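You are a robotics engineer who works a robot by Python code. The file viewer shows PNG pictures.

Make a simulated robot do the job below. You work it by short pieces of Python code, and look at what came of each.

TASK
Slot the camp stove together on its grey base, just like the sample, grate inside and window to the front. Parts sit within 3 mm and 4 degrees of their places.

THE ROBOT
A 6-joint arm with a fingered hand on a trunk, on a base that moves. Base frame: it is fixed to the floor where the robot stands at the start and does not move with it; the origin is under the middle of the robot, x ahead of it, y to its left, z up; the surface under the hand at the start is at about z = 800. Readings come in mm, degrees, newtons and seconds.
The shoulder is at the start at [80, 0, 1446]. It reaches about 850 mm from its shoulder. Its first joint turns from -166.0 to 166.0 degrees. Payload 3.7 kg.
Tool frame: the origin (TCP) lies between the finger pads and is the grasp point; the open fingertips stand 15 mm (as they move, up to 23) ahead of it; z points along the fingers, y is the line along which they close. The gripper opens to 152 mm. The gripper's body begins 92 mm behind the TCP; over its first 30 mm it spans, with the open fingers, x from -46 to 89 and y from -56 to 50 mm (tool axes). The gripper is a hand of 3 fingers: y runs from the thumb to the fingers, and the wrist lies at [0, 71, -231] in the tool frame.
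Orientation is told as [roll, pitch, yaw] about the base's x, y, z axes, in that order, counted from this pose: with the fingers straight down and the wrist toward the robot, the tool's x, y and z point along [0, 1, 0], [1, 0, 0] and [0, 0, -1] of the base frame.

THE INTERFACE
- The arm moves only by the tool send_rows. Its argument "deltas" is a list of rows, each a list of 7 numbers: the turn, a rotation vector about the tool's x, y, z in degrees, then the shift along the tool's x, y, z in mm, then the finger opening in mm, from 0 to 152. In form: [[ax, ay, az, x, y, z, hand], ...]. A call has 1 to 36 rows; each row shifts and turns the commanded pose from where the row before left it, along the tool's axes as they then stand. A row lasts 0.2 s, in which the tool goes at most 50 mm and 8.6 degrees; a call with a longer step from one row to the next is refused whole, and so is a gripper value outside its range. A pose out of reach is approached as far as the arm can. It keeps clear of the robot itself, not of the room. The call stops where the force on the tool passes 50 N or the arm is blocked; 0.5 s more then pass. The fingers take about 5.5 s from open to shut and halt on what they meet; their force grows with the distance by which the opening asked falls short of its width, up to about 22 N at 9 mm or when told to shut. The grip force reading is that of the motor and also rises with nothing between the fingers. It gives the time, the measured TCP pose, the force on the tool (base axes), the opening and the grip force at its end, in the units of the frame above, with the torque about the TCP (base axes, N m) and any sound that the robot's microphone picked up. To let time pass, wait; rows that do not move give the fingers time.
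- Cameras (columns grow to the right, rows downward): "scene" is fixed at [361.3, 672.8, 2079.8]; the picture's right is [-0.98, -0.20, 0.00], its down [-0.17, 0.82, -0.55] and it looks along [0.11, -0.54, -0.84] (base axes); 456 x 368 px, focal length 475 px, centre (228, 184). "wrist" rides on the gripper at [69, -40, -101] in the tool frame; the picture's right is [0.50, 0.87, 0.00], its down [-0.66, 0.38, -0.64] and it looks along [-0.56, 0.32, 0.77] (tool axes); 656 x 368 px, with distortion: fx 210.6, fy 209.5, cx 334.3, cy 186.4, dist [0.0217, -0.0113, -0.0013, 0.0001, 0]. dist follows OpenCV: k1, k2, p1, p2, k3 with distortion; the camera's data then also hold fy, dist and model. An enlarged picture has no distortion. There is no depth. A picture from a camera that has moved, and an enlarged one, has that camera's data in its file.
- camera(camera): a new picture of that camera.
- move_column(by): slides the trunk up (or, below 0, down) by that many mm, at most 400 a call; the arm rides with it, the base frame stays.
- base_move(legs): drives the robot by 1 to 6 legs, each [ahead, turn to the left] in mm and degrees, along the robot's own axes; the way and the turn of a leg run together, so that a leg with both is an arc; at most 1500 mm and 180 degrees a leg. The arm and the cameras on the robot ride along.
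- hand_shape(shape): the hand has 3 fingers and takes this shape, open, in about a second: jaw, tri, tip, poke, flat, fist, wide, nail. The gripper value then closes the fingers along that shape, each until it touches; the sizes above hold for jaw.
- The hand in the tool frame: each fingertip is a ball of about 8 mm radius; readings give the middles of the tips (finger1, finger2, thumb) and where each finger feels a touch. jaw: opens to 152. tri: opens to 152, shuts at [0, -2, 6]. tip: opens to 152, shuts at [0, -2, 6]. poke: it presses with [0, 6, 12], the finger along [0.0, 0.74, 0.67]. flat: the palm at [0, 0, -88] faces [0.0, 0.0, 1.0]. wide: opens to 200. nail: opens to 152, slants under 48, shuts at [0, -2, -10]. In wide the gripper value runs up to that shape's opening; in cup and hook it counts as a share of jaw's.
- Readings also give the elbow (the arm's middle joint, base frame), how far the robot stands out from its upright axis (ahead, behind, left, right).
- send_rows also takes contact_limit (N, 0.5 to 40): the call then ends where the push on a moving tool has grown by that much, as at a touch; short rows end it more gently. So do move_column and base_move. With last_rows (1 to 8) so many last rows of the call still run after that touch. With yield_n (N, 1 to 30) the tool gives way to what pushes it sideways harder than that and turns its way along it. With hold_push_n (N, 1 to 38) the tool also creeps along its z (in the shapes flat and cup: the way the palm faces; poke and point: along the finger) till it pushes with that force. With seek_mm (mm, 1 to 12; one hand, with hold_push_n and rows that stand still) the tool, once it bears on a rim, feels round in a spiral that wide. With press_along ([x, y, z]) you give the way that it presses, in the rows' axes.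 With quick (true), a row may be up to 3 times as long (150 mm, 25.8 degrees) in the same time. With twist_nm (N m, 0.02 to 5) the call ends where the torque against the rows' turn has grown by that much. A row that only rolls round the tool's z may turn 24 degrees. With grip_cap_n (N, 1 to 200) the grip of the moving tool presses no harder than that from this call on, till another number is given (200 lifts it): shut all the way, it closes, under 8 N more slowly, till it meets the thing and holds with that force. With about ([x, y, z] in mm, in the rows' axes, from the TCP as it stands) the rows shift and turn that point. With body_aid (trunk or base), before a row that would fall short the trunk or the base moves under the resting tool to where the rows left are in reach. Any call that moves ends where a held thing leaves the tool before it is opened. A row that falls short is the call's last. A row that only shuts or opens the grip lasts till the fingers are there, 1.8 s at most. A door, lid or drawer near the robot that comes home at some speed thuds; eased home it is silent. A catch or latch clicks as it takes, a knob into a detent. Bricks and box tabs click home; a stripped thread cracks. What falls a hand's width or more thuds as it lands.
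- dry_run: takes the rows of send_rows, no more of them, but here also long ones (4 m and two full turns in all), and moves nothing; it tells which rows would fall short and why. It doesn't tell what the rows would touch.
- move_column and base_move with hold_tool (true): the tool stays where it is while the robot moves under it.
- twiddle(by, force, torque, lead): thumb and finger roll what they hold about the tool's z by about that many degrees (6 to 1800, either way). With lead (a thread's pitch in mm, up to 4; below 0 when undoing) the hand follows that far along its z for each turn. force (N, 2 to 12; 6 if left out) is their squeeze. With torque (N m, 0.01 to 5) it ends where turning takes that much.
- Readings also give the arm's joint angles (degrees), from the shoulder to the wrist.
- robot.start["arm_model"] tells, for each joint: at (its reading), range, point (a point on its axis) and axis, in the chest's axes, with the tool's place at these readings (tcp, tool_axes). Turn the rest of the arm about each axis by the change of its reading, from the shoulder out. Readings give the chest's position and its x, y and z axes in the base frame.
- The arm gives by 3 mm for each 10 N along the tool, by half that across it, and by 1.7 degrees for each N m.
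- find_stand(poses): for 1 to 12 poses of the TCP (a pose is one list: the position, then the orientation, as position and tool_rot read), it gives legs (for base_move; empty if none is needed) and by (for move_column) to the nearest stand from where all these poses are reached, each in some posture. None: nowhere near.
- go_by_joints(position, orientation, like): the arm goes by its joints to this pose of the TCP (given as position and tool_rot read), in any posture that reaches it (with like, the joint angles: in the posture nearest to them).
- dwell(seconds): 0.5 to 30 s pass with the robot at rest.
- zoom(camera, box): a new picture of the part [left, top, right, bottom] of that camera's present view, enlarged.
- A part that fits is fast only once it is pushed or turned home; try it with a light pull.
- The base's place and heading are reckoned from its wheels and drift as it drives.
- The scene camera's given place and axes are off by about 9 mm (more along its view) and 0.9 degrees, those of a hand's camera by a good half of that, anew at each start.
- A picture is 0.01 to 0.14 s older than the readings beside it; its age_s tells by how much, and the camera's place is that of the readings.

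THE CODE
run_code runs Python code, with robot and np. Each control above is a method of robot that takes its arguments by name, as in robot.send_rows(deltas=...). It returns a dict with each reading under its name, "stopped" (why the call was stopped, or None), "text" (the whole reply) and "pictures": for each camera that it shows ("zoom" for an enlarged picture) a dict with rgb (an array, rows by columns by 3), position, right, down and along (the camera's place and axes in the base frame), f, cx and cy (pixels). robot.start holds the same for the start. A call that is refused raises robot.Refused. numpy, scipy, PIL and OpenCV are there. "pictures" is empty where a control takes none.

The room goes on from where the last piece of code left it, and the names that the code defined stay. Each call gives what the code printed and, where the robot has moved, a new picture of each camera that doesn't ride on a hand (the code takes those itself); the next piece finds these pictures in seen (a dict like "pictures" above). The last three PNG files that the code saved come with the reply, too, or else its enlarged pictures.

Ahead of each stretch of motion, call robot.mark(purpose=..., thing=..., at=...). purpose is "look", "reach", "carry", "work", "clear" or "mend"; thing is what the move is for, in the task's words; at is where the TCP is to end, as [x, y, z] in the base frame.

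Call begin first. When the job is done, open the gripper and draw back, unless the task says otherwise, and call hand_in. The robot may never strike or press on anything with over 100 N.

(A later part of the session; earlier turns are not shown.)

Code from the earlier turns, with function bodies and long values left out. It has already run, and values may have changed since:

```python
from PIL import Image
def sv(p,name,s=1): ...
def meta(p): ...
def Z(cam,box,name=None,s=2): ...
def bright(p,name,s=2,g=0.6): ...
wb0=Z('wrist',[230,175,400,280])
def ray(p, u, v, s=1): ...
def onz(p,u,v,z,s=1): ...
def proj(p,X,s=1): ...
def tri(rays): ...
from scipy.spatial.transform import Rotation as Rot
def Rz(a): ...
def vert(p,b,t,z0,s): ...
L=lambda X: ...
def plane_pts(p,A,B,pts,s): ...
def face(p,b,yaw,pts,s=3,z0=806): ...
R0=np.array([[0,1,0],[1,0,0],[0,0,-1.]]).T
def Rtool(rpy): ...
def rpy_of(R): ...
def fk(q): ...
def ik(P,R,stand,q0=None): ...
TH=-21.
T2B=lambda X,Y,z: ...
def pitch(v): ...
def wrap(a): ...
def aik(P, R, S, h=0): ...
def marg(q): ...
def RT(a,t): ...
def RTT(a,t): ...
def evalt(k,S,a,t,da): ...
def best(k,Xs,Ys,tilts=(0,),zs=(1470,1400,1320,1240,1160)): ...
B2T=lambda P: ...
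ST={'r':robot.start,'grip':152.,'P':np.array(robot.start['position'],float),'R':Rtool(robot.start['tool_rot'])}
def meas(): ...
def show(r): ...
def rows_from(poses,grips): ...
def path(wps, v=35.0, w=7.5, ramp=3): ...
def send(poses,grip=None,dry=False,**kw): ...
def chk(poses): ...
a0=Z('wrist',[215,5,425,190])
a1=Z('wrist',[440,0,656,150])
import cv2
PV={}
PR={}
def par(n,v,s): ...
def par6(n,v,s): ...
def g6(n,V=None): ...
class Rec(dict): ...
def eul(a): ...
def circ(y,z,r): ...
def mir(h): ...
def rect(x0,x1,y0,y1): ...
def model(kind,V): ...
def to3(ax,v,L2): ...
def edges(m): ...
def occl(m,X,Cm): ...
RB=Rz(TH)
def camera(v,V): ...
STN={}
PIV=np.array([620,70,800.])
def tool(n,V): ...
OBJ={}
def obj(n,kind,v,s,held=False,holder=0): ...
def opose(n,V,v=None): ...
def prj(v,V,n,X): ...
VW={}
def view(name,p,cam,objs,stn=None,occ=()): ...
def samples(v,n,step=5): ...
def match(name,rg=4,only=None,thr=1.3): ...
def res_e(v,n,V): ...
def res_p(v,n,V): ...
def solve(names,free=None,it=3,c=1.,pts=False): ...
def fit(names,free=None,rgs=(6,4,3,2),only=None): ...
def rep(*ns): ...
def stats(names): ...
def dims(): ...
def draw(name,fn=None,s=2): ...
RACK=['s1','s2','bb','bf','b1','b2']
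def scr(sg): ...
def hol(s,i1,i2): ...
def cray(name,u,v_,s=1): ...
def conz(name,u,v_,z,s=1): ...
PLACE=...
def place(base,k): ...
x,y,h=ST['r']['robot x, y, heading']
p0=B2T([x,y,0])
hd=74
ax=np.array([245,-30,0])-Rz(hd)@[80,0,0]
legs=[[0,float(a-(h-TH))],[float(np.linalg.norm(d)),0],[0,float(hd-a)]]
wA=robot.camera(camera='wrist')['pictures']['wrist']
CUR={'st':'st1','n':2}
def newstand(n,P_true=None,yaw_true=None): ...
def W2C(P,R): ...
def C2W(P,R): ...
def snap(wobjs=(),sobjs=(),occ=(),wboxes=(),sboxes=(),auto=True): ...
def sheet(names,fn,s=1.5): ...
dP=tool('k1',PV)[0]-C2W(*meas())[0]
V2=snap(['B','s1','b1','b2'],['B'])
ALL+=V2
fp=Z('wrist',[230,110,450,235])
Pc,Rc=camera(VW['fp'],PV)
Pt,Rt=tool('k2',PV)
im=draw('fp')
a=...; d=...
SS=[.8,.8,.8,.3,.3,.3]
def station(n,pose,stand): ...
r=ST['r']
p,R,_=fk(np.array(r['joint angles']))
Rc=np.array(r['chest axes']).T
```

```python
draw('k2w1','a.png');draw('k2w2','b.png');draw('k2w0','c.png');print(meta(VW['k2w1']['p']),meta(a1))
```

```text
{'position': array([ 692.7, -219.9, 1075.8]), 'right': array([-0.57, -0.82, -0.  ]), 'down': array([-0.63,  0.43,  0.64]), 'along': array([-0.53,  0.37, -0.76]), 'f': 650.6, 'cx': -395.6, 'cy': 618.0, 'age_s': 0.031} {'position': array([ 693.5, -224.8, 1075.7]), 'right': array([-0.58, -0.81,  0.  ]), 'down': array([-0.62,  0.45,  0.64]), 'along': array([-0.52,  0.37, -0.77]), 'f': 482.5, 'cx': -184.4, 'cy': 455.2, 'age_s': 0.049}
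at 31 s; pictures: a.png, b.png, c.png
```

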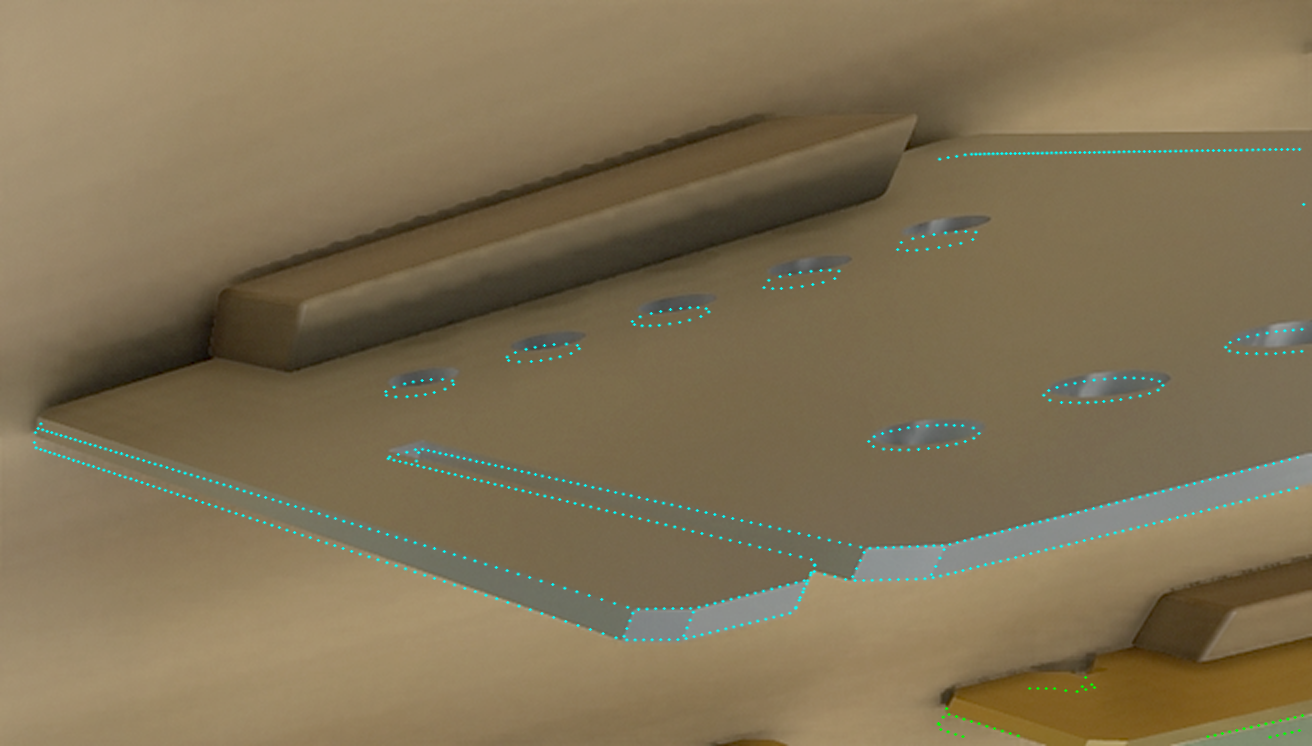

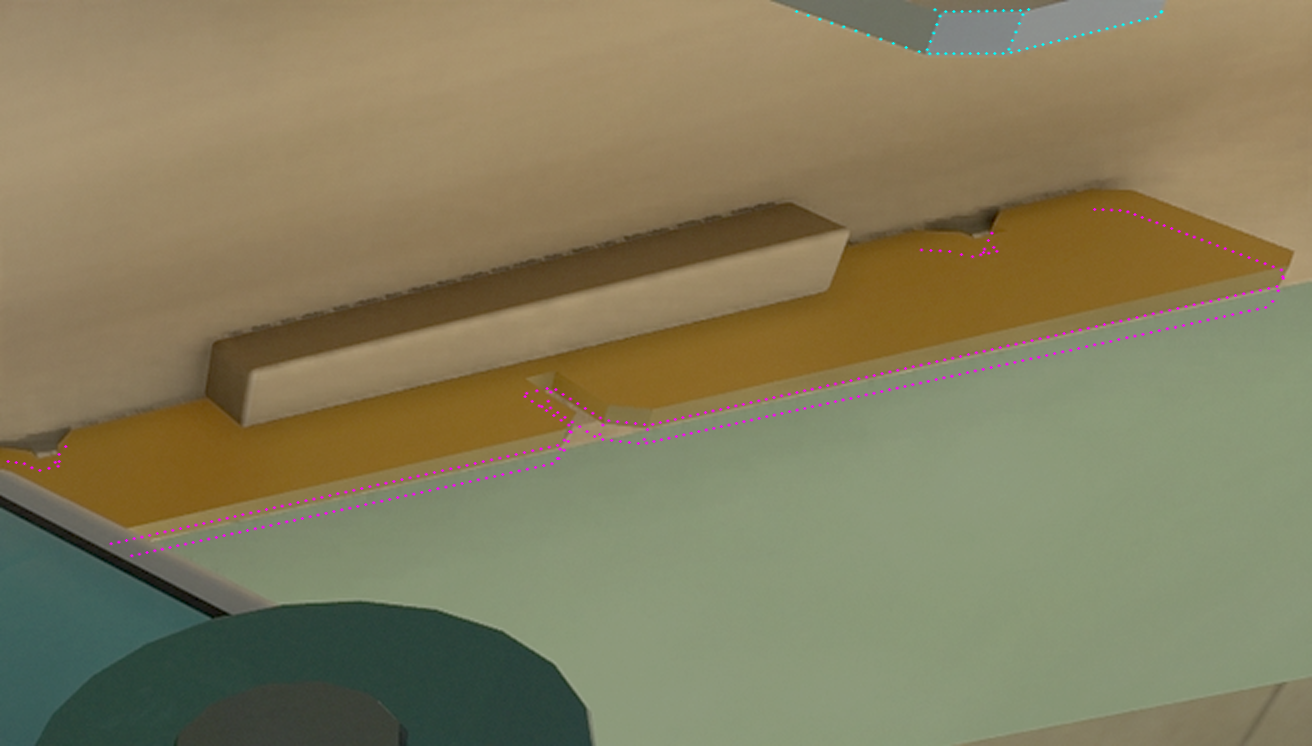

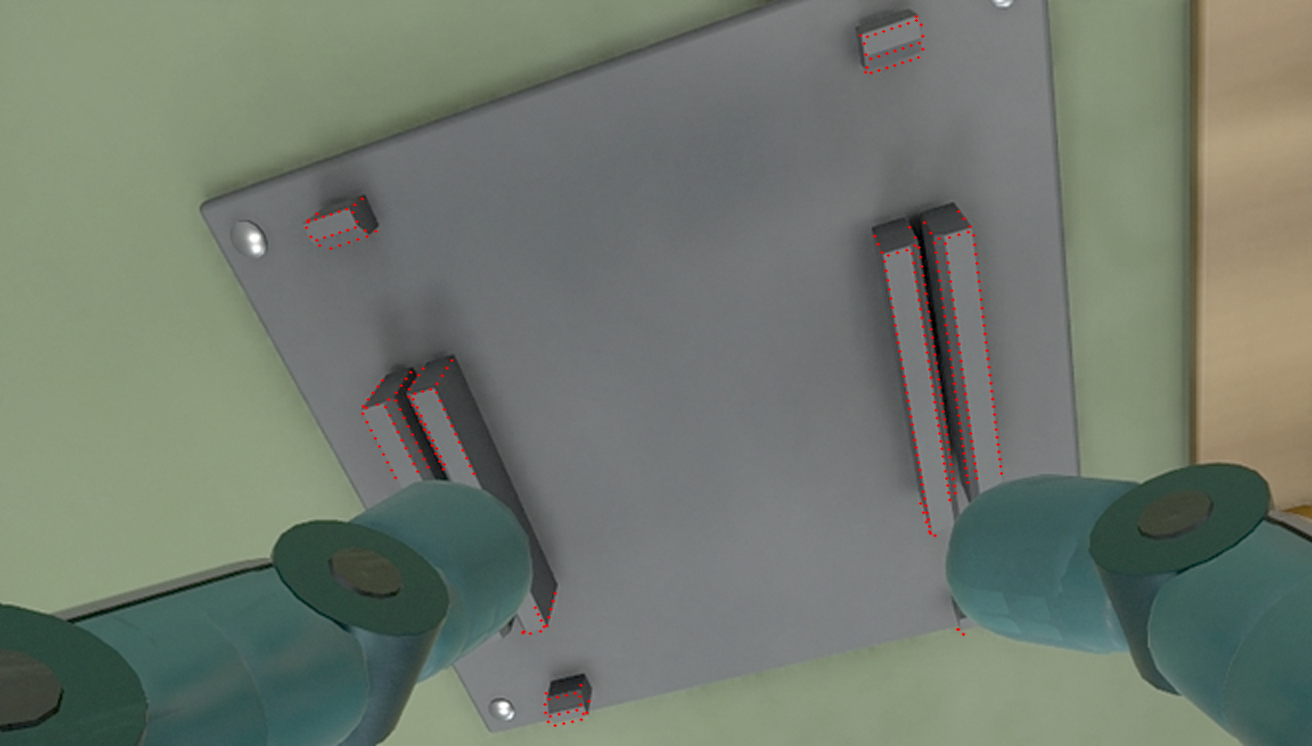

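```python
CM=np.array([69.4,-40.0,-101.2]);CR=eul([-40,0,60])
def camera(v,V):
    if v['cam']=='scene':
        p=v['p'];Rc=RB.T@np.c_[p['right'],p['down'],p['along']];Pc=RB.T@p['position'];m=g6('scene',V)
    else:
        P,R=tool(v['cam'],V);Pc=P+R@CM;Rc=R@CR;m=g6('mount',V)
    return Pc+Rc@m[:3],Rc@eul(m[3:])
SS=[.4,.4,.4,.12,.12,.12]
for n in('k0','k1','k2'):
    for i in range(6): PR[f'{n}.{i}']=(0,SS[i]);PV[f'{n}.{i}']=0
rs=np.random.default_rng(0)
def score(names,only=None):
    return sum((m[4]*np.exp(-.5*(res_e(VW[k],n,PV)/.4)**2)).sum() for k in names for n,m in VW[k]['m'].items() if not only or n in only)
def search(names,free,sig,n=12,only=None):
    ks=[k for k in PV if k in free or k.split('.')[0] in free];x0={k:PV[k] for k in ks};out=[]
    if only:
        for k in names: VW[k]['m']={}
    for i in range(n):
        PV.update(x0)
        for o,s in sig.items():
            for j in range(6): PV[f'{o}.{j}']+=(i>0)*s[j]*rs.normal()
        fit(names,free,(8,4,2),only);out.append((score(names,only),i,{k:PV[k] for k in ks}))
    out.sort(reverse=True);PV.update(out[0][2]);fit(names,free,(2,),only);print('scores',[round(o[0]) for o in out[:8]])
for n in('k0','k1'): search([k for k in ALL if VW[k]['cam']==n],{n},{n:[.5,.5,.5,.1,.1,.1]},6)
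search(V2[:4],{'st1','k2'},{'st1':[2,2,0,0,0,.4]},14)
fit(ALL,rgs=(3,2,2));rep('st1','k0','k1','k2','mount','scene','B',*RACK);stats(ALL)
```

```text
scores [608, 608, 608, 608, 608, 608]
scores [677, 677, 676, 578, 334, 331]
scores [685, 685, 615, 271, 268, 257, 201, 185]
st1 [ 3.83 -2.48 -0.11 -0.   -0.   -1.15] +- [0.58 0.59 0.26 0.04 0.04 0.15]
k0 [-0.03  0.02  0.27  0.    0.06  0.04] +- [0.4  0.4  0.27 0.08 0.08 0.08]
k1 [-0.03  0.02 -0.08  0.01  0.05 -0.09] +- [0.4  0.4  0.26 0.07 0.07 0.08]
k2 [ 0.   -0.   -0.2  -0.03 -0.02 -0.  ] +- [0.4  0.4  0.29 0.08 0.08 0.12]
mount [-1.13 -0.76  0.63  0.33 -0.41  0.39] +- [0.98 1.55 1.83 0.07 0.18 0.21]
scene [-0.92 -8.91  3.84  0.16 -0.19 -0.59] +- [3.68 1.89 2.13 0.05 0.15 0.23]
B [623.27  77.73 805.13  -0.01  -0.     0.5 ] +- [0.4  0.47 2.62 0.02 0.02 0.27]
s1 [ 655.31 -156.96  805.72    0.      0.04    0.5 ] +- [1.39 0.62 2.35 0.04 0.05 0.27]
s2 [ 656.92 -336.93  805.72   -0.01    0.02    0.5 ] +- [2.23 0.69 2.35 0.08 0.08 0.27]
bb [ 775.2  -150.91  805.72    0.01    0.02    0.53] +- [1.38 1.15 2.35 0.07 0.09 0.27]
bf [ 776.91 -335.92  805.72   -0.01   -1.31    0.51] +- [2.23 1.19 2.35 0.07 0.09 0.27]
b1 [ 555.28 -152.86  805.72   -0.02    0.13    0.52] +- [1.38 0.34 2.35 0.05 0.13 0.27]
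b2 [ 556.97 -337.79  805.71    0.03    0.03    0.51] +- [2.23 0.39 2.35 0.07 0.13 0.28]
wb0 {'B': '408/444 0.14'}
wb1 {'B': '266/291 0.16'}
wb2 {'B': '454/484 0.23'}
wr0 {'s1': '181/348 0.11', 'bb': '149/193 0.16'}
a0 {'B': '234/250 0.10'}
a2 {'B': '200/215 0.12'}
a3 {'B': '272/283 0.11'}
a1 {'s1': '476/502 0.08', 'b1': '151/162 0.09', 'b2': '92/98 0.09'}
sb {'B': '364/377 0.13'}
r2 {'bf': '345/356 0.07', 's2': '229/272 0.08'}
r3 {'s2': '108/124 0.08', 'b1': '81/86 0.06', 'b2': '97/100 0.06'}
r4 {'s1': '283/307 0.07'}
r5 {'bb': '313/335 0.10'}
k2w0 {'B': '295/309 0.10'}
k2w1 {'s1': '529/541 0.08', 'b2': '60/63 0.12'}
k2w2 {'s1': '50/52 0.07', 'b1': '286/305 0.10'}
k2w3 {'s1': '198/223 0.09', 'b1': '139/144 0.08', 'b2': '170/179 0.09'}
k2s0 {'B': '421/433 0.12'}
at 31 s; pictures: none, as the robot has not moved
```

```python
o,d=cray('fp',1172,170,2);Pt,Rt=tool('k2',PV);o=Rt.T@(o-Pt);d=Rt.T@d;print('thumb distal pin',[o+d*(x-o[0])/d[0] for x in(8,9,10)])
def WP(X,Y,z,yaw,rx=0,ry=0):
    P,R=W2C([X,Y,z],eul([rx,ry,0])@Rz(yaw)@R0);e=rpy_of(R);y0=yaw+TH;e[2]=y0+wrap(e[2]-y0);return P,e
def here(): P,R=C2W(*meas());return P,rpy_of(R)
def mark(purpose,thing,wp): robot.mark(purpose=purpose,thing=thing,at=[float(v) for v in wp[0]])
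def grasp_at(n,h,yaw=-180,off=3.2):
    P,R=opose(n,PV);y=g6(n)[5]+yaw;X=P+R@[0,0,h]+Rz(y)@[off,0,6.3];return X,y
X,y=grasp_at('s1',113);print(X,y)
pp=path([WP(X[0],X[1]+25,972,y+6),WP(X[0],X[1],955,y),WP(*X,y)],v=30)
mark('reach','first silver side wall',WP(*X,y));r=send(pp,40);print(r['fingertips'])
V3=snap(['s1','s2','bb','b1','B'],['s1'],occ=RACK)
search(V3,{CUR['k']},{CUR['k']:[.8,.8,.8,.1,.1,.1]},6);ALL+=V3;fit(ALL,rgs=(2,2));rep(CUR['k'],'st1','mount','B','s1');stats(V3)
print(tool(CUR['k'],PV)[0],grasp_at('s1',113));sv(CUR['wrist'],'a.png',2);sheet(V3,'b.png',1)
```

```text
thumb distal pin [array([  8.  , 155.66, 195.54]), array([  9.  , 152.43, 190.69]), array([ 10.  , 149.2 , 185.85])]
[ 652.2  -156.99  925.02] -179.4986090860621
t 33.8 stop None T [ 650.72 -156.82  924.6 ] rot [0.2, -0.1, 160.9] F [-0.6, 1.0, -1.0] M [-0.03, 0.03, 0.0] w 40.1 0.0 q [96.5, 10.1, 0.0, 96.2, 15.3, -69.2, 156.5] chest 1445.9
   err [-2.17 -2.92 -0.52] [-0.21  0.09  0.25]
[[24.0, 14.2, 5.6], [-24.4, 13.7, 5.4], [0.2, -28.2, 5.7]]
scores [1150, 1148, 1148, 1148, 1147, 1146]
k3 [ 0.02  0.24 -0.09  0.06 -0.06 -0.03] +- [0.36 0.32 0.26 0.07 0.07 0.08]
st1 [ 3.96 -2.21 -0.13  0.   -0.01 -1.17] +- [0.56 0.5  0.24 0.04 0.04 0.11]
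mount [-0.4  -0.59  0.73  0.33 -0.54  0.52] +- [0.68 1.53 1.82 0.06 0.12 0.13]
B [623.13  77.43 805.13  -0.01  -0.     0.32] +- [0.34 0.37 2.62 0.02 0.02 0.18]
s1 [ 654.41 -157.38  805.78    0.01    0.03    0.32] +- [0.93 0.46 2.35 0.03 0.03 0.18]
k3w0 {'s1': '318/359 0.11', 'bb': '57/60 0.08', 'b1': '93/99 0.13', 'B': '70/84 0.19'}
k3w1 {'s1': '131/155 0.08', 'bb': '348/366 0.07', 'B': '12/13 0.60'}
k3w2 {'s1': '321/342 0.09', 'b1': '156/168 0.19'}
k3w3 {'s1': '202/215 0.06', 'B': '463/507 0.18'}
k3s0 {'s1': '197/258 0.09'}
[ 650.03 -159.39  924.37] (array([ 651.27, -157.42,  925.08]), np.float64(-179.67877706779157))
at 34 s; pictures: scene, a.png, b.png
```

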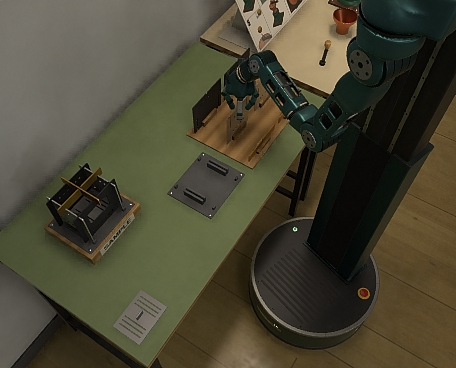

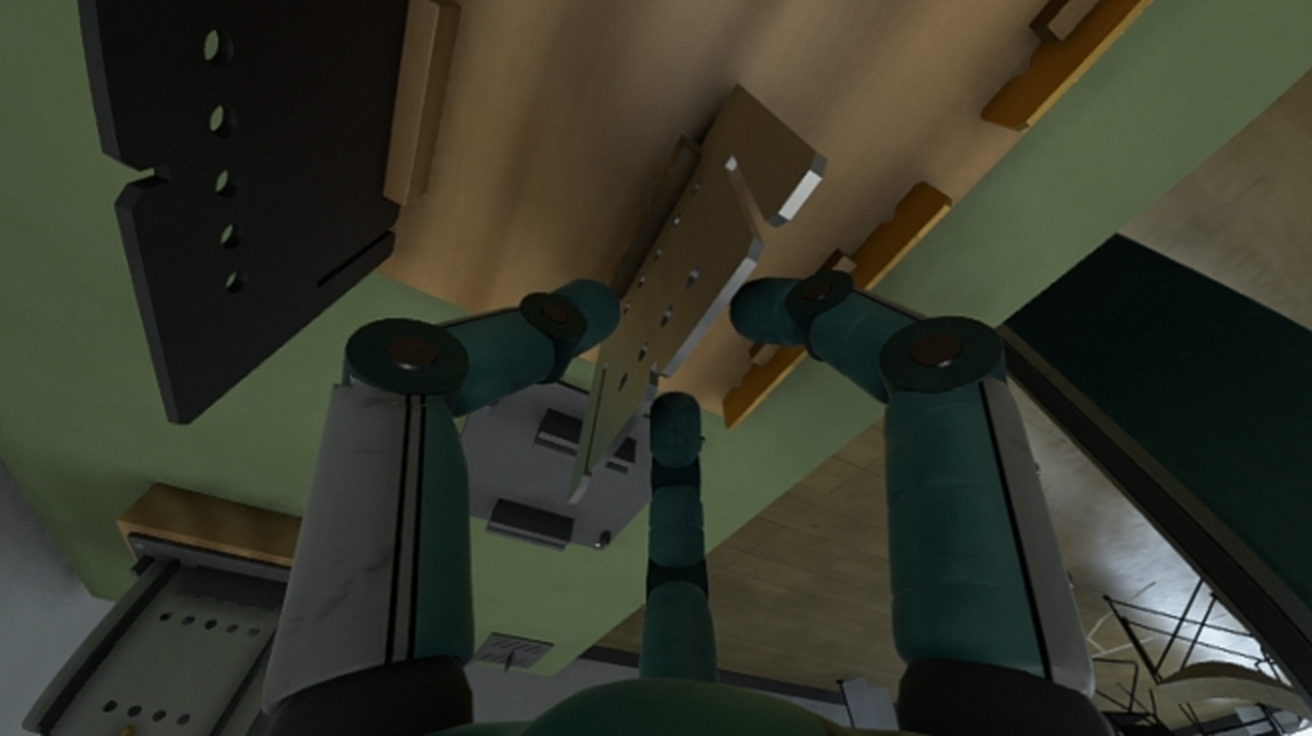

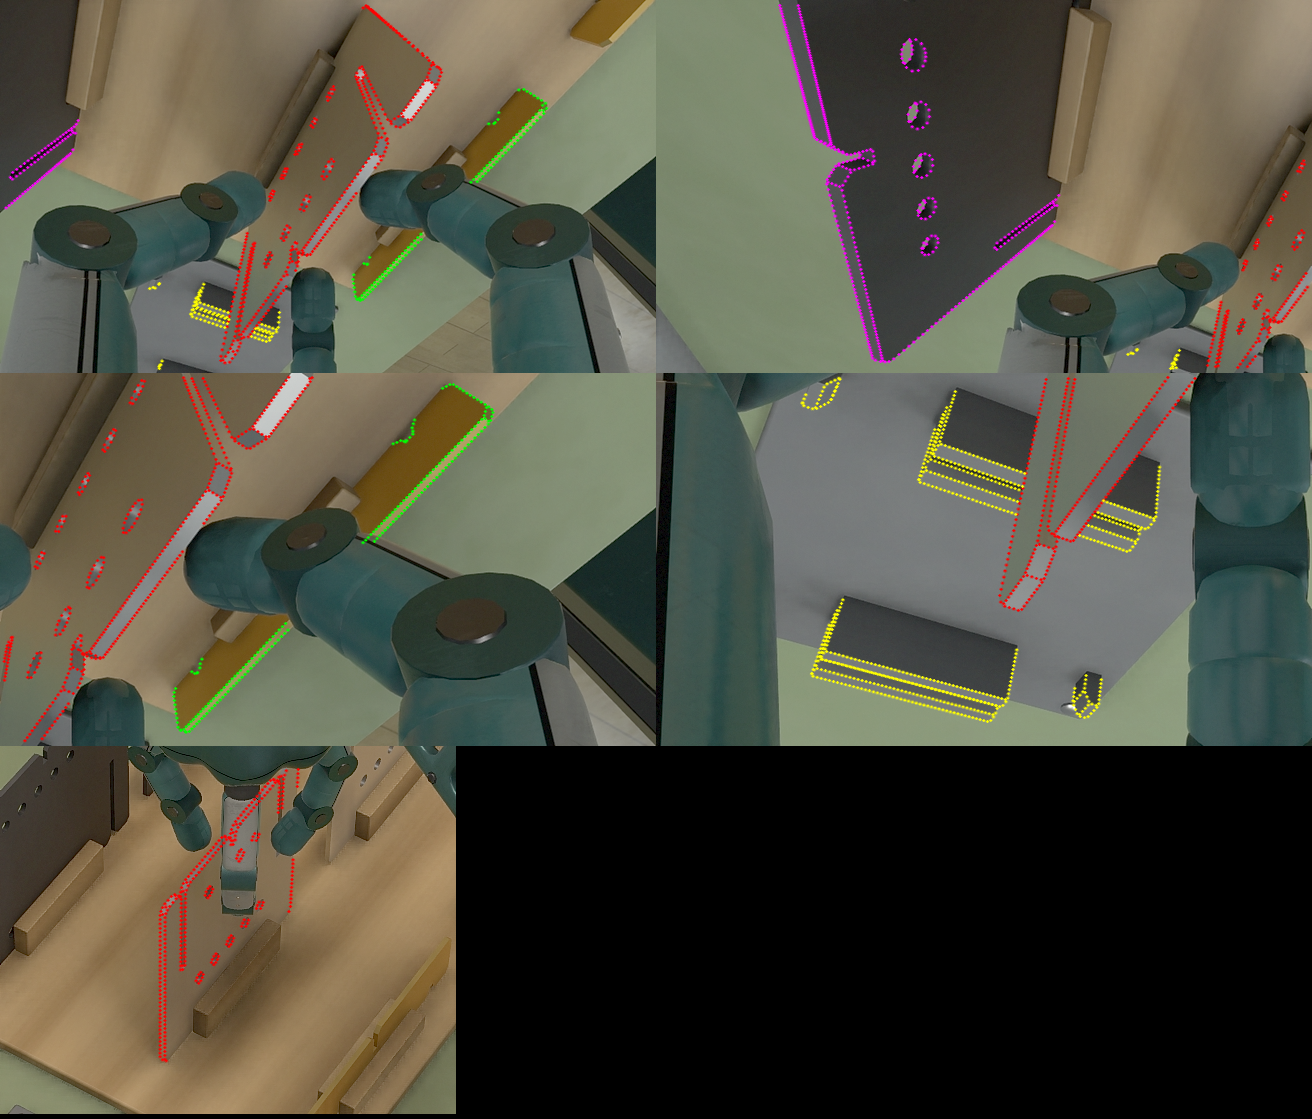

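```python
def sync(use_fit=True):
    ST['P'],ST['R']=W2C(*tool(CUR['k'],PV)) if use_fit else meas()
def PRr(wp): return (wp[0],Rtool(wp[1]))
sync();X,y=grasp_at('s1',113);g=PRr(WP(*X,y))
r=send([g,g],[34,0]);print(r['text'])
```

```text
t 37.2 stop None T [ 652.37 -154.15  926.2 ] rot [0.2, 0.1, 160.3] F [-0.3, -0.2, 0.2] M [-0.01, -0.02, -0.04] w 3.2 22.4 q [95.9, 10.1, 0.0, 96.3, 14.7, -69.0, 157.6] chest 1445.9
   err [0.43 0.44 0.98] [-0.19 -0.11 -0.2 ]
t: 37.2
position: [553.8, -377.7, 926.2]
tool_rot: [0.2, 0.1, 160.3]
ft_force: [-0.3, -0.2, 0.2]
ft_torque: [-0.01, -0.02, -0.04]
gripper_width: 3.2
finger_force: 22.4
shape: jaw
fingertips: [[4.9, 3.4, 2.9], [-5.2, 3.0, 4.2], [-0.4, -11.1, 6.0]]
touch: [-, -, [0.3, -6.7, 5.9]]
joint angles: [95.9, 10.1, 0.0, 96.3, 14.7, -69.0, 157.6]
elbow: [289.2, -181.4, 1116.2]
joints allow a turn about the tool's z of: [10.0, -90.0]
trunk travel left (down, up): [-806.0, 34.0]
robot x, y, heading: [173.6, -183.2, 54.5]
stands out: [268.0, 268.0, 304.0, 504.0]
chest position: [173.8, -184.0, 1445.9]
chest axes: [[0.5788, 0.8155, 0.0], [-0.8155, 0.5788, 0.0003], [0.0003, -0.0002, 1.0]]
at 37 s; pictures: scene
```

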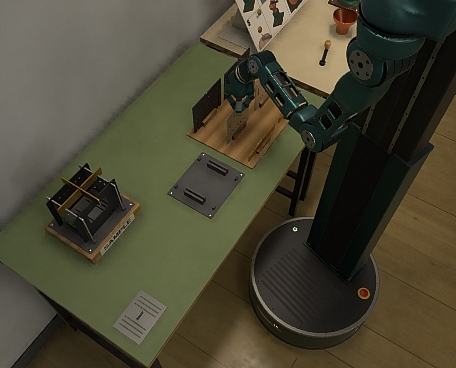

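```python
def hold(new,old):
    P,R=opose(old,PV,{'stn':CUR['k']})
    if OBJ[old]['held']: q=g6(old)
    else:
        Pt,Rt=C2W(*meas());Rh=Rt@R0.T;q=np.r_[Rh.T@(P-Pt),Rot.from_matrix(Rh.T@R).as_euler('xyz',degrees=True)]
    obj(new,OBJ[old]['kind'],q,[6,6,4,4,4,4],held=True);CUR['h']=new
def wpose(n):
    P,R=opose(n,PV,{'stn':CUR['k']});return np.r_[P,Rot.from_matrix(R).as_euler('xyz',degrees=True)]
def hsearch(names,n,hg,N=16,ang=1.5):
    # restarts that pivot about the grip point (hg above the part's bottom)
    q0=g6(n);piv=q0[:3]+eul(q0[3:])@[0,0,hg];out=[]
    for i in range(N):
        e=q0[3:]+(i>0)*ang*rs.normal(size=3)*[.6,1,.7];p=piv+(i>0)*.6*rs.normal(size=3)-eul(e)@[0,0,hg]
        for j,v in enumerate(np.r_[p,e]): PV[f'{n}.{j}']=v
        fit(names,{n},(8,4,2),[n]);out.append((score(names,[n]),i,g6(n)))
    out.sort(reverse=True)
    for j,v in enumerate(out[0][2]): PV[f'{n}.{j}']=v
    print('hscores',[round(o[0]) for o in out[:8]])
hold('h1','s1');OBJ['h1']['holder']=22
V4=snap(['h1','bb','b1','B'],['h1'],occ=['s2','bf'])
hsearch(V4,'h1',113);fit(V4,{'h1',CUR['k']},(4,2,2));rep('h1',CUR['k']);stats(V4);print(wpose('h1'),g6('s1'))
bright(Z('wrist',[270,125,400,215]),'a.png');sheet(V4,'b.png',1);bright(Z('scene',[215,80,265,120]),'c.png')
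```

```text
hscores [480, 480, 478, 478, 478, 477, 456, 441]
h1 [  -1.96    0.15 -119.19   -0.05    0.69 -179.88] +- [0.04 0.08 0.04 0.03 0.02 0.02]
k4 [ 0.08  0.03 -0.79  0.03  0.04  0.06] +- [0.04 0.03 0.03 0.01 0.02 0.01]
k4w0 {'h1': '252/278 0.15', 'bb': '55/57 0.10', 'b1': '101/109 0.15', 'B': '60/76 0.18'}
k4w1 {'h1': '39/53 0.11', 'bb': '347/367 0.07'}
k4w2 {'h1': '231/246 0.13', 'b1': '168/175 0.16'}
k4w3 {'h1': '180/192 0.06', 'B': '321/382 0.22'}
k4s0 {'h1': '195/237 0.11'}
[ 653.9  -157.44  806.08   -0.21    0.62    0.31] [ 654.41 -157.38  805.78    0.01    0.03    0.32]
at 37 s; pictures: a.png, b.png, c.png
```

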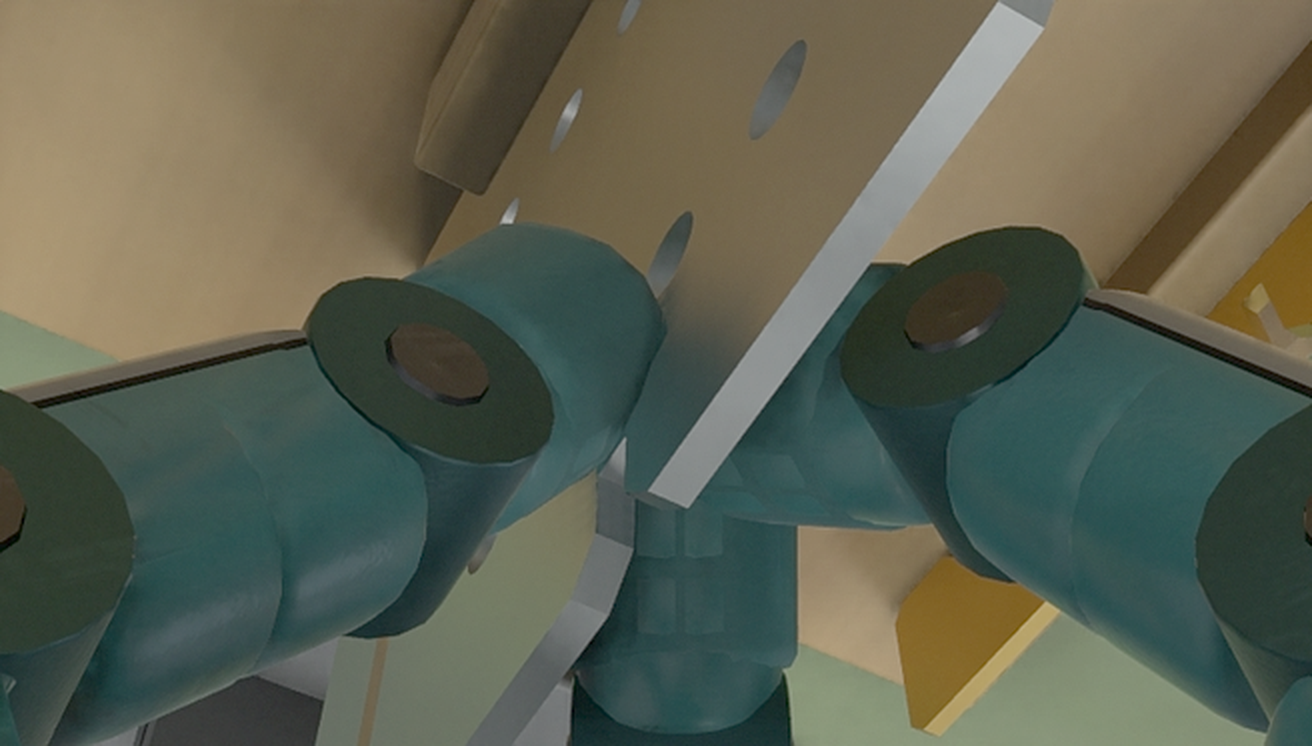

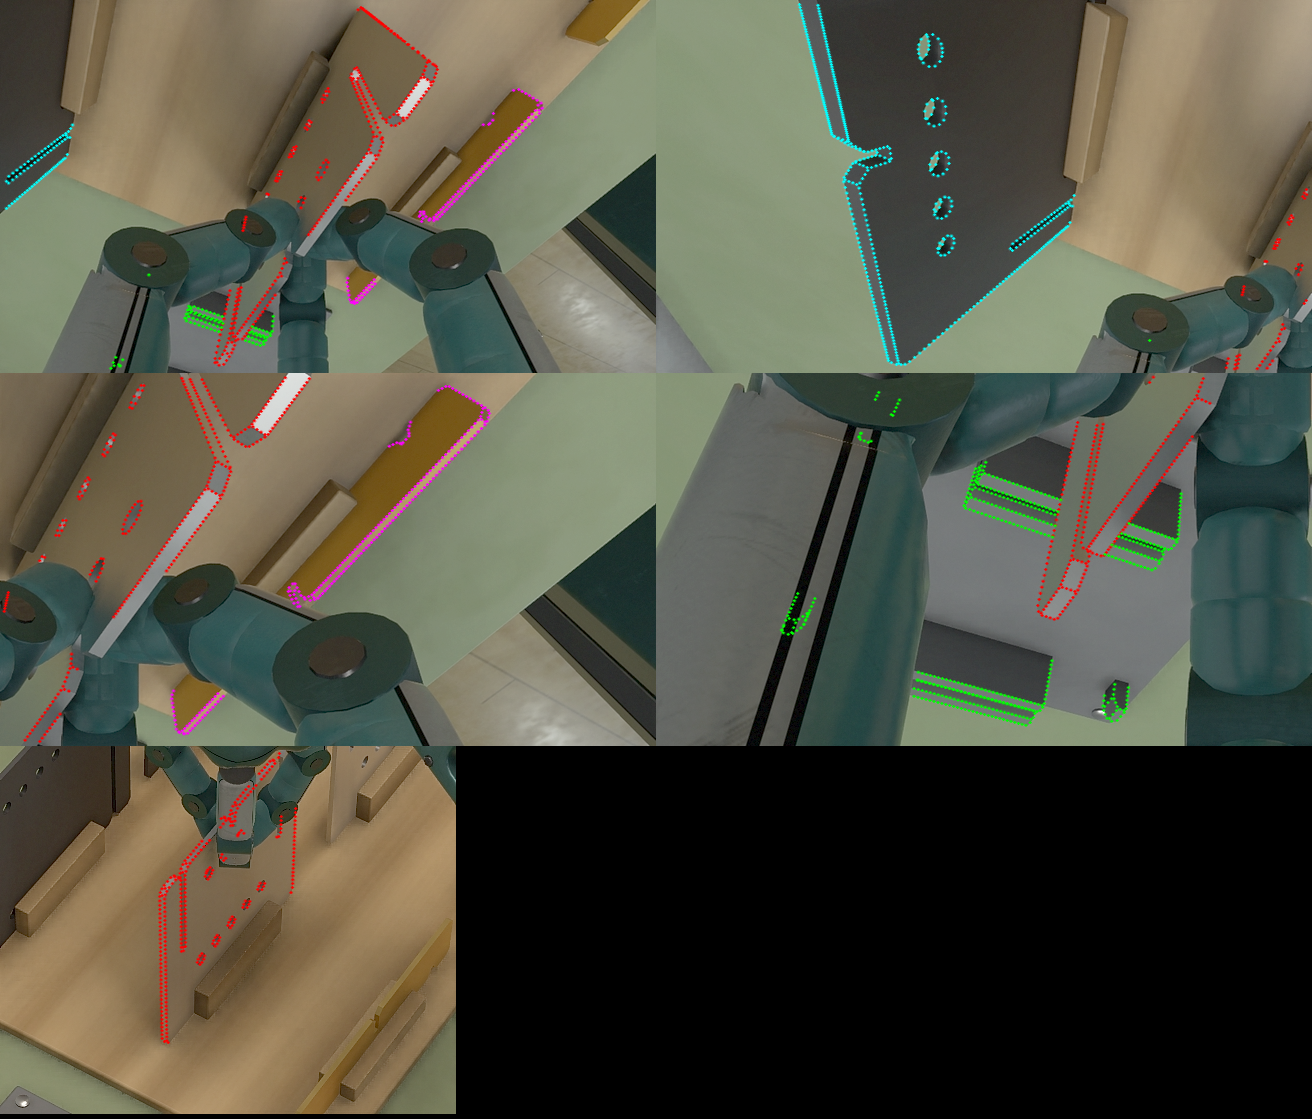

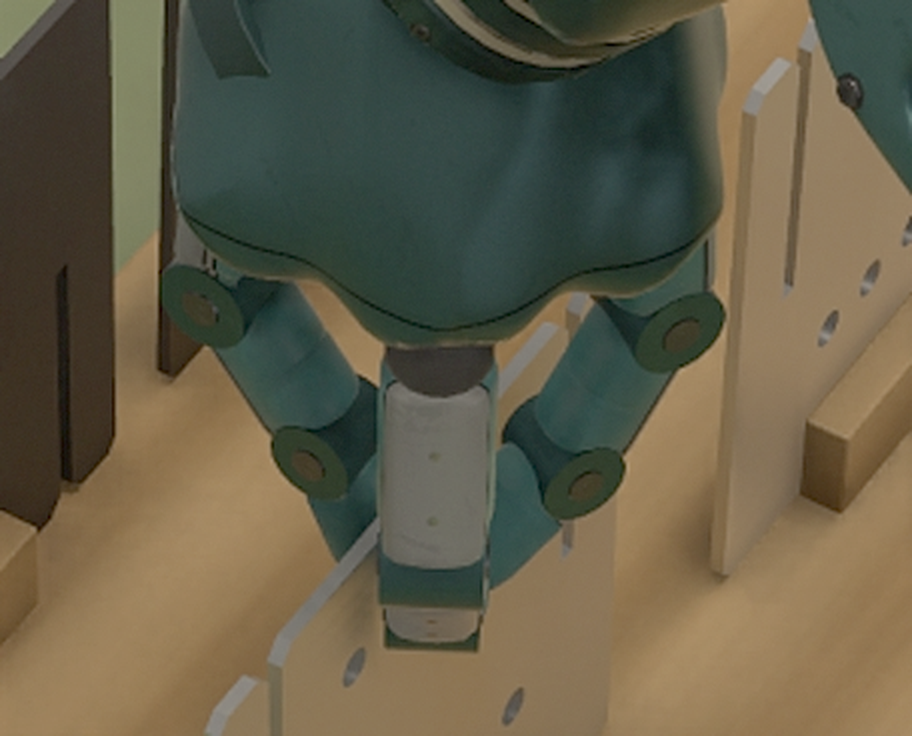

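```python
def tool_for(h,q,dz=0,yaw0=-135):
    hq=g6(h);Rh=eul(q[3:])@eul(hq[3:]).T;Pt=np.array(q[:3])+[0,0,dz]-Rh@hq[:3]
    P,R=W2C(Pt,Rh@R0);e=rpy_of(R);e[2]=yaw0+TH+wrap(e[2]-yaw0-TH);return P,e
def up(dz,dx=0,dy=0,dyaw=0,yaw0=-135):
    e=rpy_of(ST['R']);e[2]=yaw0+TH+wrap(e[2]-yaw0-TH)+dyaw;return ST['P']+T2B(dx,dy,dz),e
sync();q=place('B','L');print(q)
mark('carry','first silver side wall',tool_for('h1',q))
pp=path([up(32),up(52,-5,40,15),tool_for('h1',q+[0,-25,0,0,0,-6],50),tool_for('h1',q,32)],v=28,ramp=4);chk(pp)
r=send(pp,0);print(r['fingertips'],r.get('touch'))
hold('h2','h1')
V5=snap(['h2','B'],['h2','B'])
hsearch(V5,'h2',113,ang=2.5);fit(V5,{'h2',CUR['k']},(4,2,2));rep('h2',CUR['k']);stats(V5);print(wpose('h2')-q)
sv(CUR['wrist'],'a.png',2);sheet(V5,'b.png',1)
```

```text
[622.77 142.43 805.13   0.     0.    90.32]
[ 652.46 -154.12  932.2 ] [ 95.77  10.28   0.    97.49  14.47 -70.31 158.05 454.34]
[ 649.58 -130.97  974.49] [ 94.    11.13   0.   105.81  18.14 -80.95 154.2  424.45]
[640.83 -66.93 977.33] [ 87.78   9.75   0.   108.37  26.72 -87.27 141.82 414.85]
[630.25   3.65 976.84] [ 79.3    9.75   0.   108.18  33.22 -92.87 131.59 415.57]
[620.5   79.94 975.52] [ 68.91  12.28   0.   104.25  37.88 -97.56 122.57 430.24]
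[617.27 136.16 960.93] [ 61.12  15.57   0.    96.14  39.63 -97.63 114.72 458.99]
[617.34 141.23 956.41] [ 60.44  15.85   0.    94.71  39.67 -97.04 113.62 463.84]
t 41.1 stop None T [620.54 143.08 959.4 ] rot [-0.2, 0.7, -109.9] F [-0.1, 0.9, -1.8] M [-0.01, 0.02, 0.02] w 3.2 22.7 q [60.6, 16.5, 0.0, 94.5, 39.7, -97.3, 114.1] chest 1445.9
   err [3.2  1.85 2.99] [ 0.01  0.14 -0.27]
[[4.9, 3.4, 2.9], [-5.2, 3.0, 4.2], [-0.4, -11.1, 6.0]] [None, None, [-0.4, -6.5, 5.7]]
hscores [496, 496, 495, 494, 492, 492, 491, 437]
h2 [  -0.13   -0.   -119.16    0.04    1.66 -179.87] +- [0.04 0.07 0.1  0.03 0.02 0.03]
k5 [-0.13  0.24 -0.45 -0.01 -0.02 -0.04] +- [0.08 0.06 0.1  0.02 0.03 0.02]
k5w0 {'h2': '270/303 0.12', 'B': '189/204 0.14'}
k5w1 {'h2': '312/347 0.14', 'B': '322/343 0.19'}
k5s0 {'h2': '288/348 0.06', 'B': '351/364 0.14'}
k5s1 {'h2': '298/352 0.07', 'B': '365/382 0.16'}
[ 2.72  0.21 34.55  0.21  0.97 -0.29]
at 41 s; pictures: scene, a.png, b.png
```

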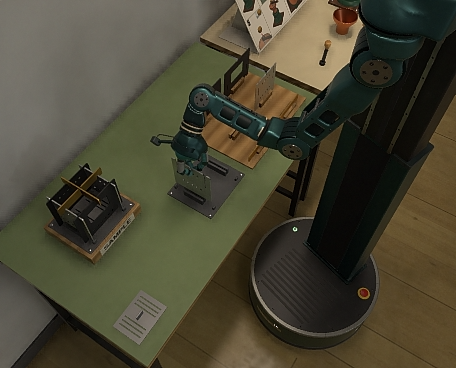

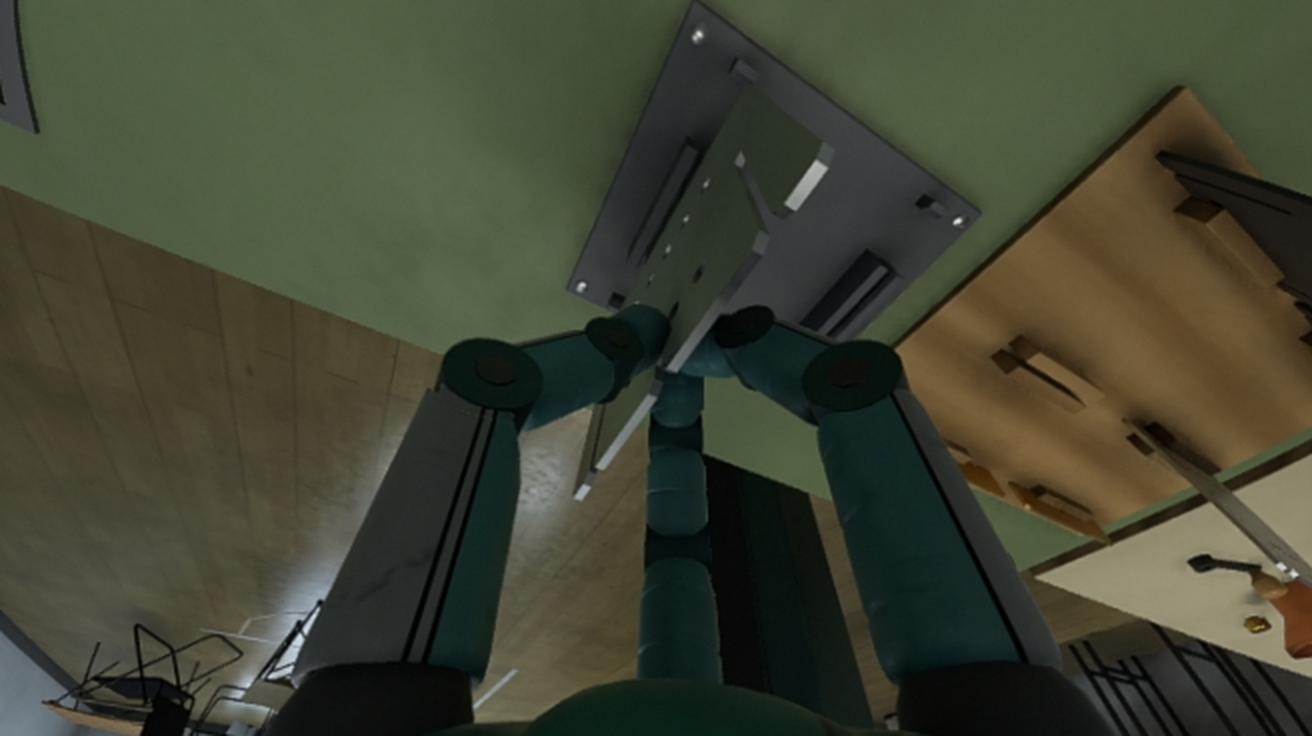

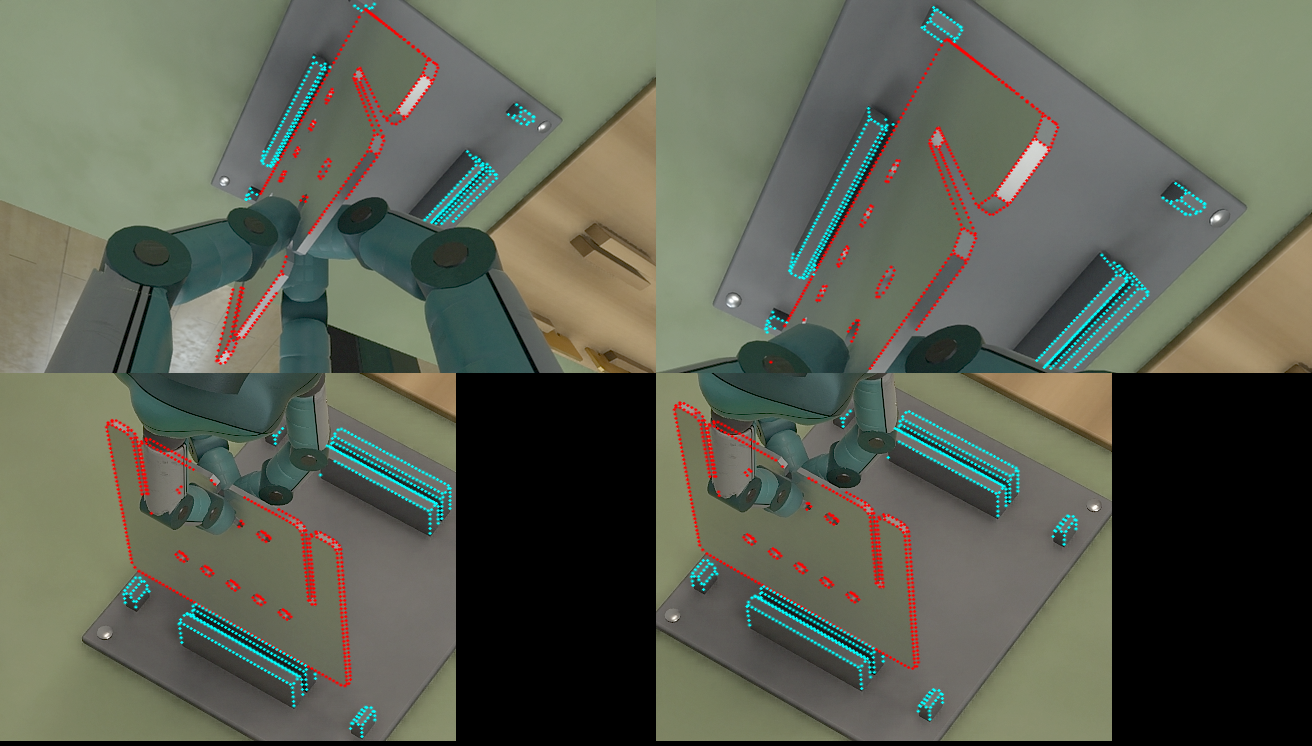

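```python
def lower(h,q,z_from,z_align,z_to,step=4,**kw):
    sync();a=tool_for(h,q,z_align);P0,R0_=ST['P'],ST['R'];P1,R1=PRr(a);rv=Rot.from_matrix(R0_.T@R1).as_rotvec()
    n=max(2,int(np.ceil((z_from-z_align)/step)));ps=[(P0+(P1-P0)*f,R0_@Rot.from_rotvec(rv*f).as_matrix()) for f in np.arange(1,n+1)/n]
    m=int(np.ceil((z_align-z_to)/step));ps+=[PRr(tool_for(h,q,z)) for z in np.linspace(z_align,z_to,m+1)[1:]]
    return send(ps,**kw)
HN=[3]
def look_held(q,fixed,hg,ang=1.,occ=(),free=(),N=10,sfixed=None):
    n='h%d'%HN[0];HN[0]+=1;hold(n,CUR['h'])
    V=snap([n]+fixed,[n]+(fixed if sfixed is None else sfixed),occ=occ);k=CUR['k']
    search(V,{k},{k:[.6,.6,.6,.1,.1,.1]},4,only=fixed)
    hsearch(V,n,hg,N,ang);fit(V,{n,k,*free},(4,2,2));rep(n,k);stats(V);print('held - place',wpose(n)-q);sheet(V,'b.png',1);return V
r=lower('h2',q,34.5,26,-1.5,contact_limit=6)
V6=look_held(q,['B'],113)
```

```text
t 43.4 stop None T [616.13 141.18 923.1 ] rot [0.1, 2.1, -109.6] F [0.7, -1.4, -1.3] M [-0.04, 0.02, 0.03] w 3.2 22.1 q [61.3, 14.4, 0.0, 89.3, 40.8, -91.5, 108.5] chest 1445.9
   err [-1.19  0.15  0.24] [ 0.44 -0.06  0.03]
scores [381, 381, 380, 380]
hscores [510, 509, 509, 509, 509, 509, 508, 507]
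h3 [   1.9    -0.33 -119.07    0.21    2.74 -179.82] +- [0.05 0.08 0.11 0.04 0.02 0.03]
k6 [ 0.57  0.98 -0.16 -0.01 -0.07 -0.11] +- [0.07 0.05 0.11 0.02 0.04 0.02]
k6w0 {'h3': '235/273 0.12', 'B': '160/185 0.12'}
k6w1 {'h3': '211/252 0.13', 'B': '197/227 0.15'}
k6s0 {'h3': '254/310 0.09', 'B': '273/292 0.21'}
k6s1 {'h3': '251/310 0.08', 'B': '292/310 0.19'}
held - place [-0.62  0.02 -1.37  0.03  0.64 -0.02]
at 43 s; pictures: scene, b.png
```

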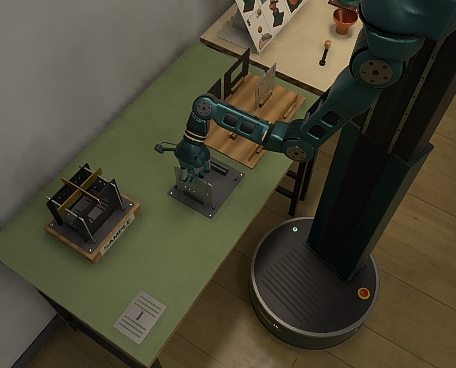

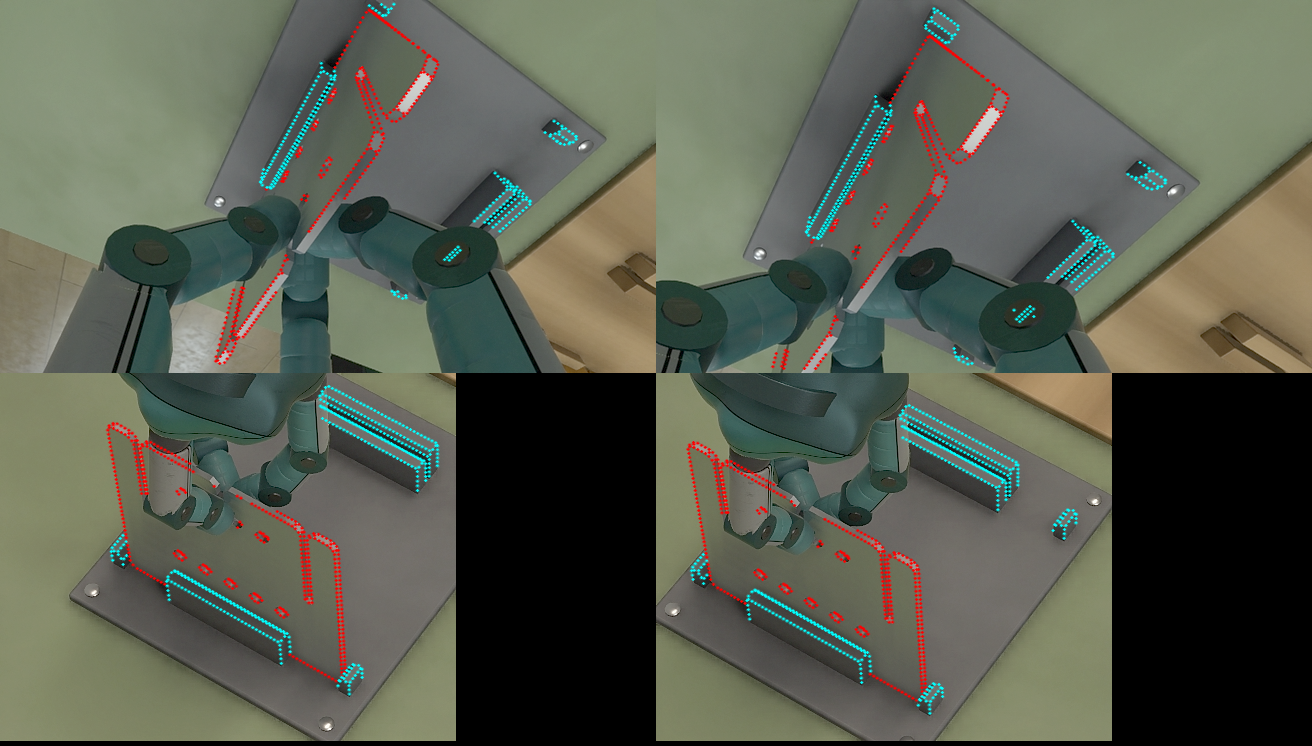

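```python
sync();r=send([PRr(up(-1,.3,-.3)),PRr(up(-2,.5,-.5))],contact_limit=4)
robot.mark(purpose='clear',thing='first silver side wall',at=[float(v) for v in ST['P']+[0,0,40]])
r=send([(ST['P'],ST['R'])],36)
print(r['fingertips'])
d=1.4
for k,s in(('B.2',-1),('rh',1),('sh',1)): PV[k]+=s*d
PR['rh']=(24.,.1)
def settle(n,k,q=None):
    q=place('B',k) if q is None else q;obj(n,PLACE[k][0],q,[2,2,2,1,2,1])
def osearch(V,n,N=8,ang=.8): search(V,{n},{n:[.4,.4,.3,.1,ang,.2]},N,only=[n])
settle('L1','L')
V7=snap(['L1','B'],['L1','B']);k=CUR['k'];search(V7,{k},{k:[.6,.6,.6,.1,.1,.1]},4,only=['B']);osearch(V7,'L1');ALL+=V5+V6+V7;fit(ALL,rgs=(2,2));stats(V7);print(g6('L1')-place('B','L'));rep('mount','st1','B','s2','k3','k5','k6','k7')
```

```text
t 44.4 stop stopped in row 2: the force on the tool changed by as much as was asked; the commanded pose now lies on the row's line, as far along as the tool got T [616.4  140.75 923.  ] rot [0.1, 2.1, -109.6] F [-0.4, -0.4, -1.8] M [-0.02, 0.03, 0.01] w 3.3 22.6 q [61.4, 14.4, 0.0, 89.2, 40.8, -91.6, 108.4] chest 1445.9
   err [0. 0. 0.] [0. 0. 0.]
t 45.8 stop None T [616.72 140.76 923.3 ] rot [0.3, 2.3, -109.5] F [-0.2, -0.3, -0.4] M [0.0, -0.01, 0.02] w 37.2 0.0 q [61.5, 14.4, 0.0, 89.1, 40.9, -91.6, 108.3] chest 1445.9
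   err [0.32 0.01 0.3 ] [ 0.2  -0.19  0.09]
[[23.0, 13.3, 5.6], [-22.2, 12.6, 5.3], [0.2, -27.0, 5.6]]
scores [409, 409, 409, 408]
scores [596, 595, 594, 531, 220, 205, 171, 167]
k7w0 {'L1': '311/360 0.10', 'B': '153/173 0.11'}
k7w1 {'L1': '286/347 0.10', 'B': '190/214 0.09'}
k7s0 {'L1': '276/347 0.11', 'B': '247/283 0.22'}
k7s1 {'L1': '281/347 0.11', 'B': '266/299 0.18'}
[-0.41 -0.14  0.28 -0.03 -0.04 -0.01]
mount [-0.57 -1.06  0.87  0.31 -0.52  0.5 ] +- [0.6  0.88 1.05 0.05 0.1  0.12]
st1 [ 4.02 -1.81 -0.21 -0.   -0.01 -1.21] +- [0.43 0.39 0.23 0.03 0.04 0.09]
B [623.2   77.53 803.4   -0.    -0.     0.37] +- [0.32 0.35 1.34 0.02 0.02 0.16]
s2 [ 655.88 -337.26  805.45   -0.01    0.01    0.36] +- [1.32 0.5  1.34 0.08 0.07 0.16]
k3 [ 0.19  0.13  0.01  0.06 -0.06  0.03] +- [0.35 0.31 0.22 0.06 0.06 0.05]
k5 [-0.34 -0.28 -0.26  0.   -0.01  0.02] +- [0.22 0.21 0.19 0.05 0.06 0.05]
k6 [ 0.36  0.45  0.    0.01 -0.06 -0.06] +- [0.22 0.21 0.2  0.05 0.06 0.06]
k7 [ 0.01  0.29 -0.13 -0.06  0.07 -0.1 ] +- [0.22 0.21 0.2  0.05 0.06 0.05]
at 46 s; pictures: scene, 094_zoom.png, 096_zoom.png, 097_zoom.png
```

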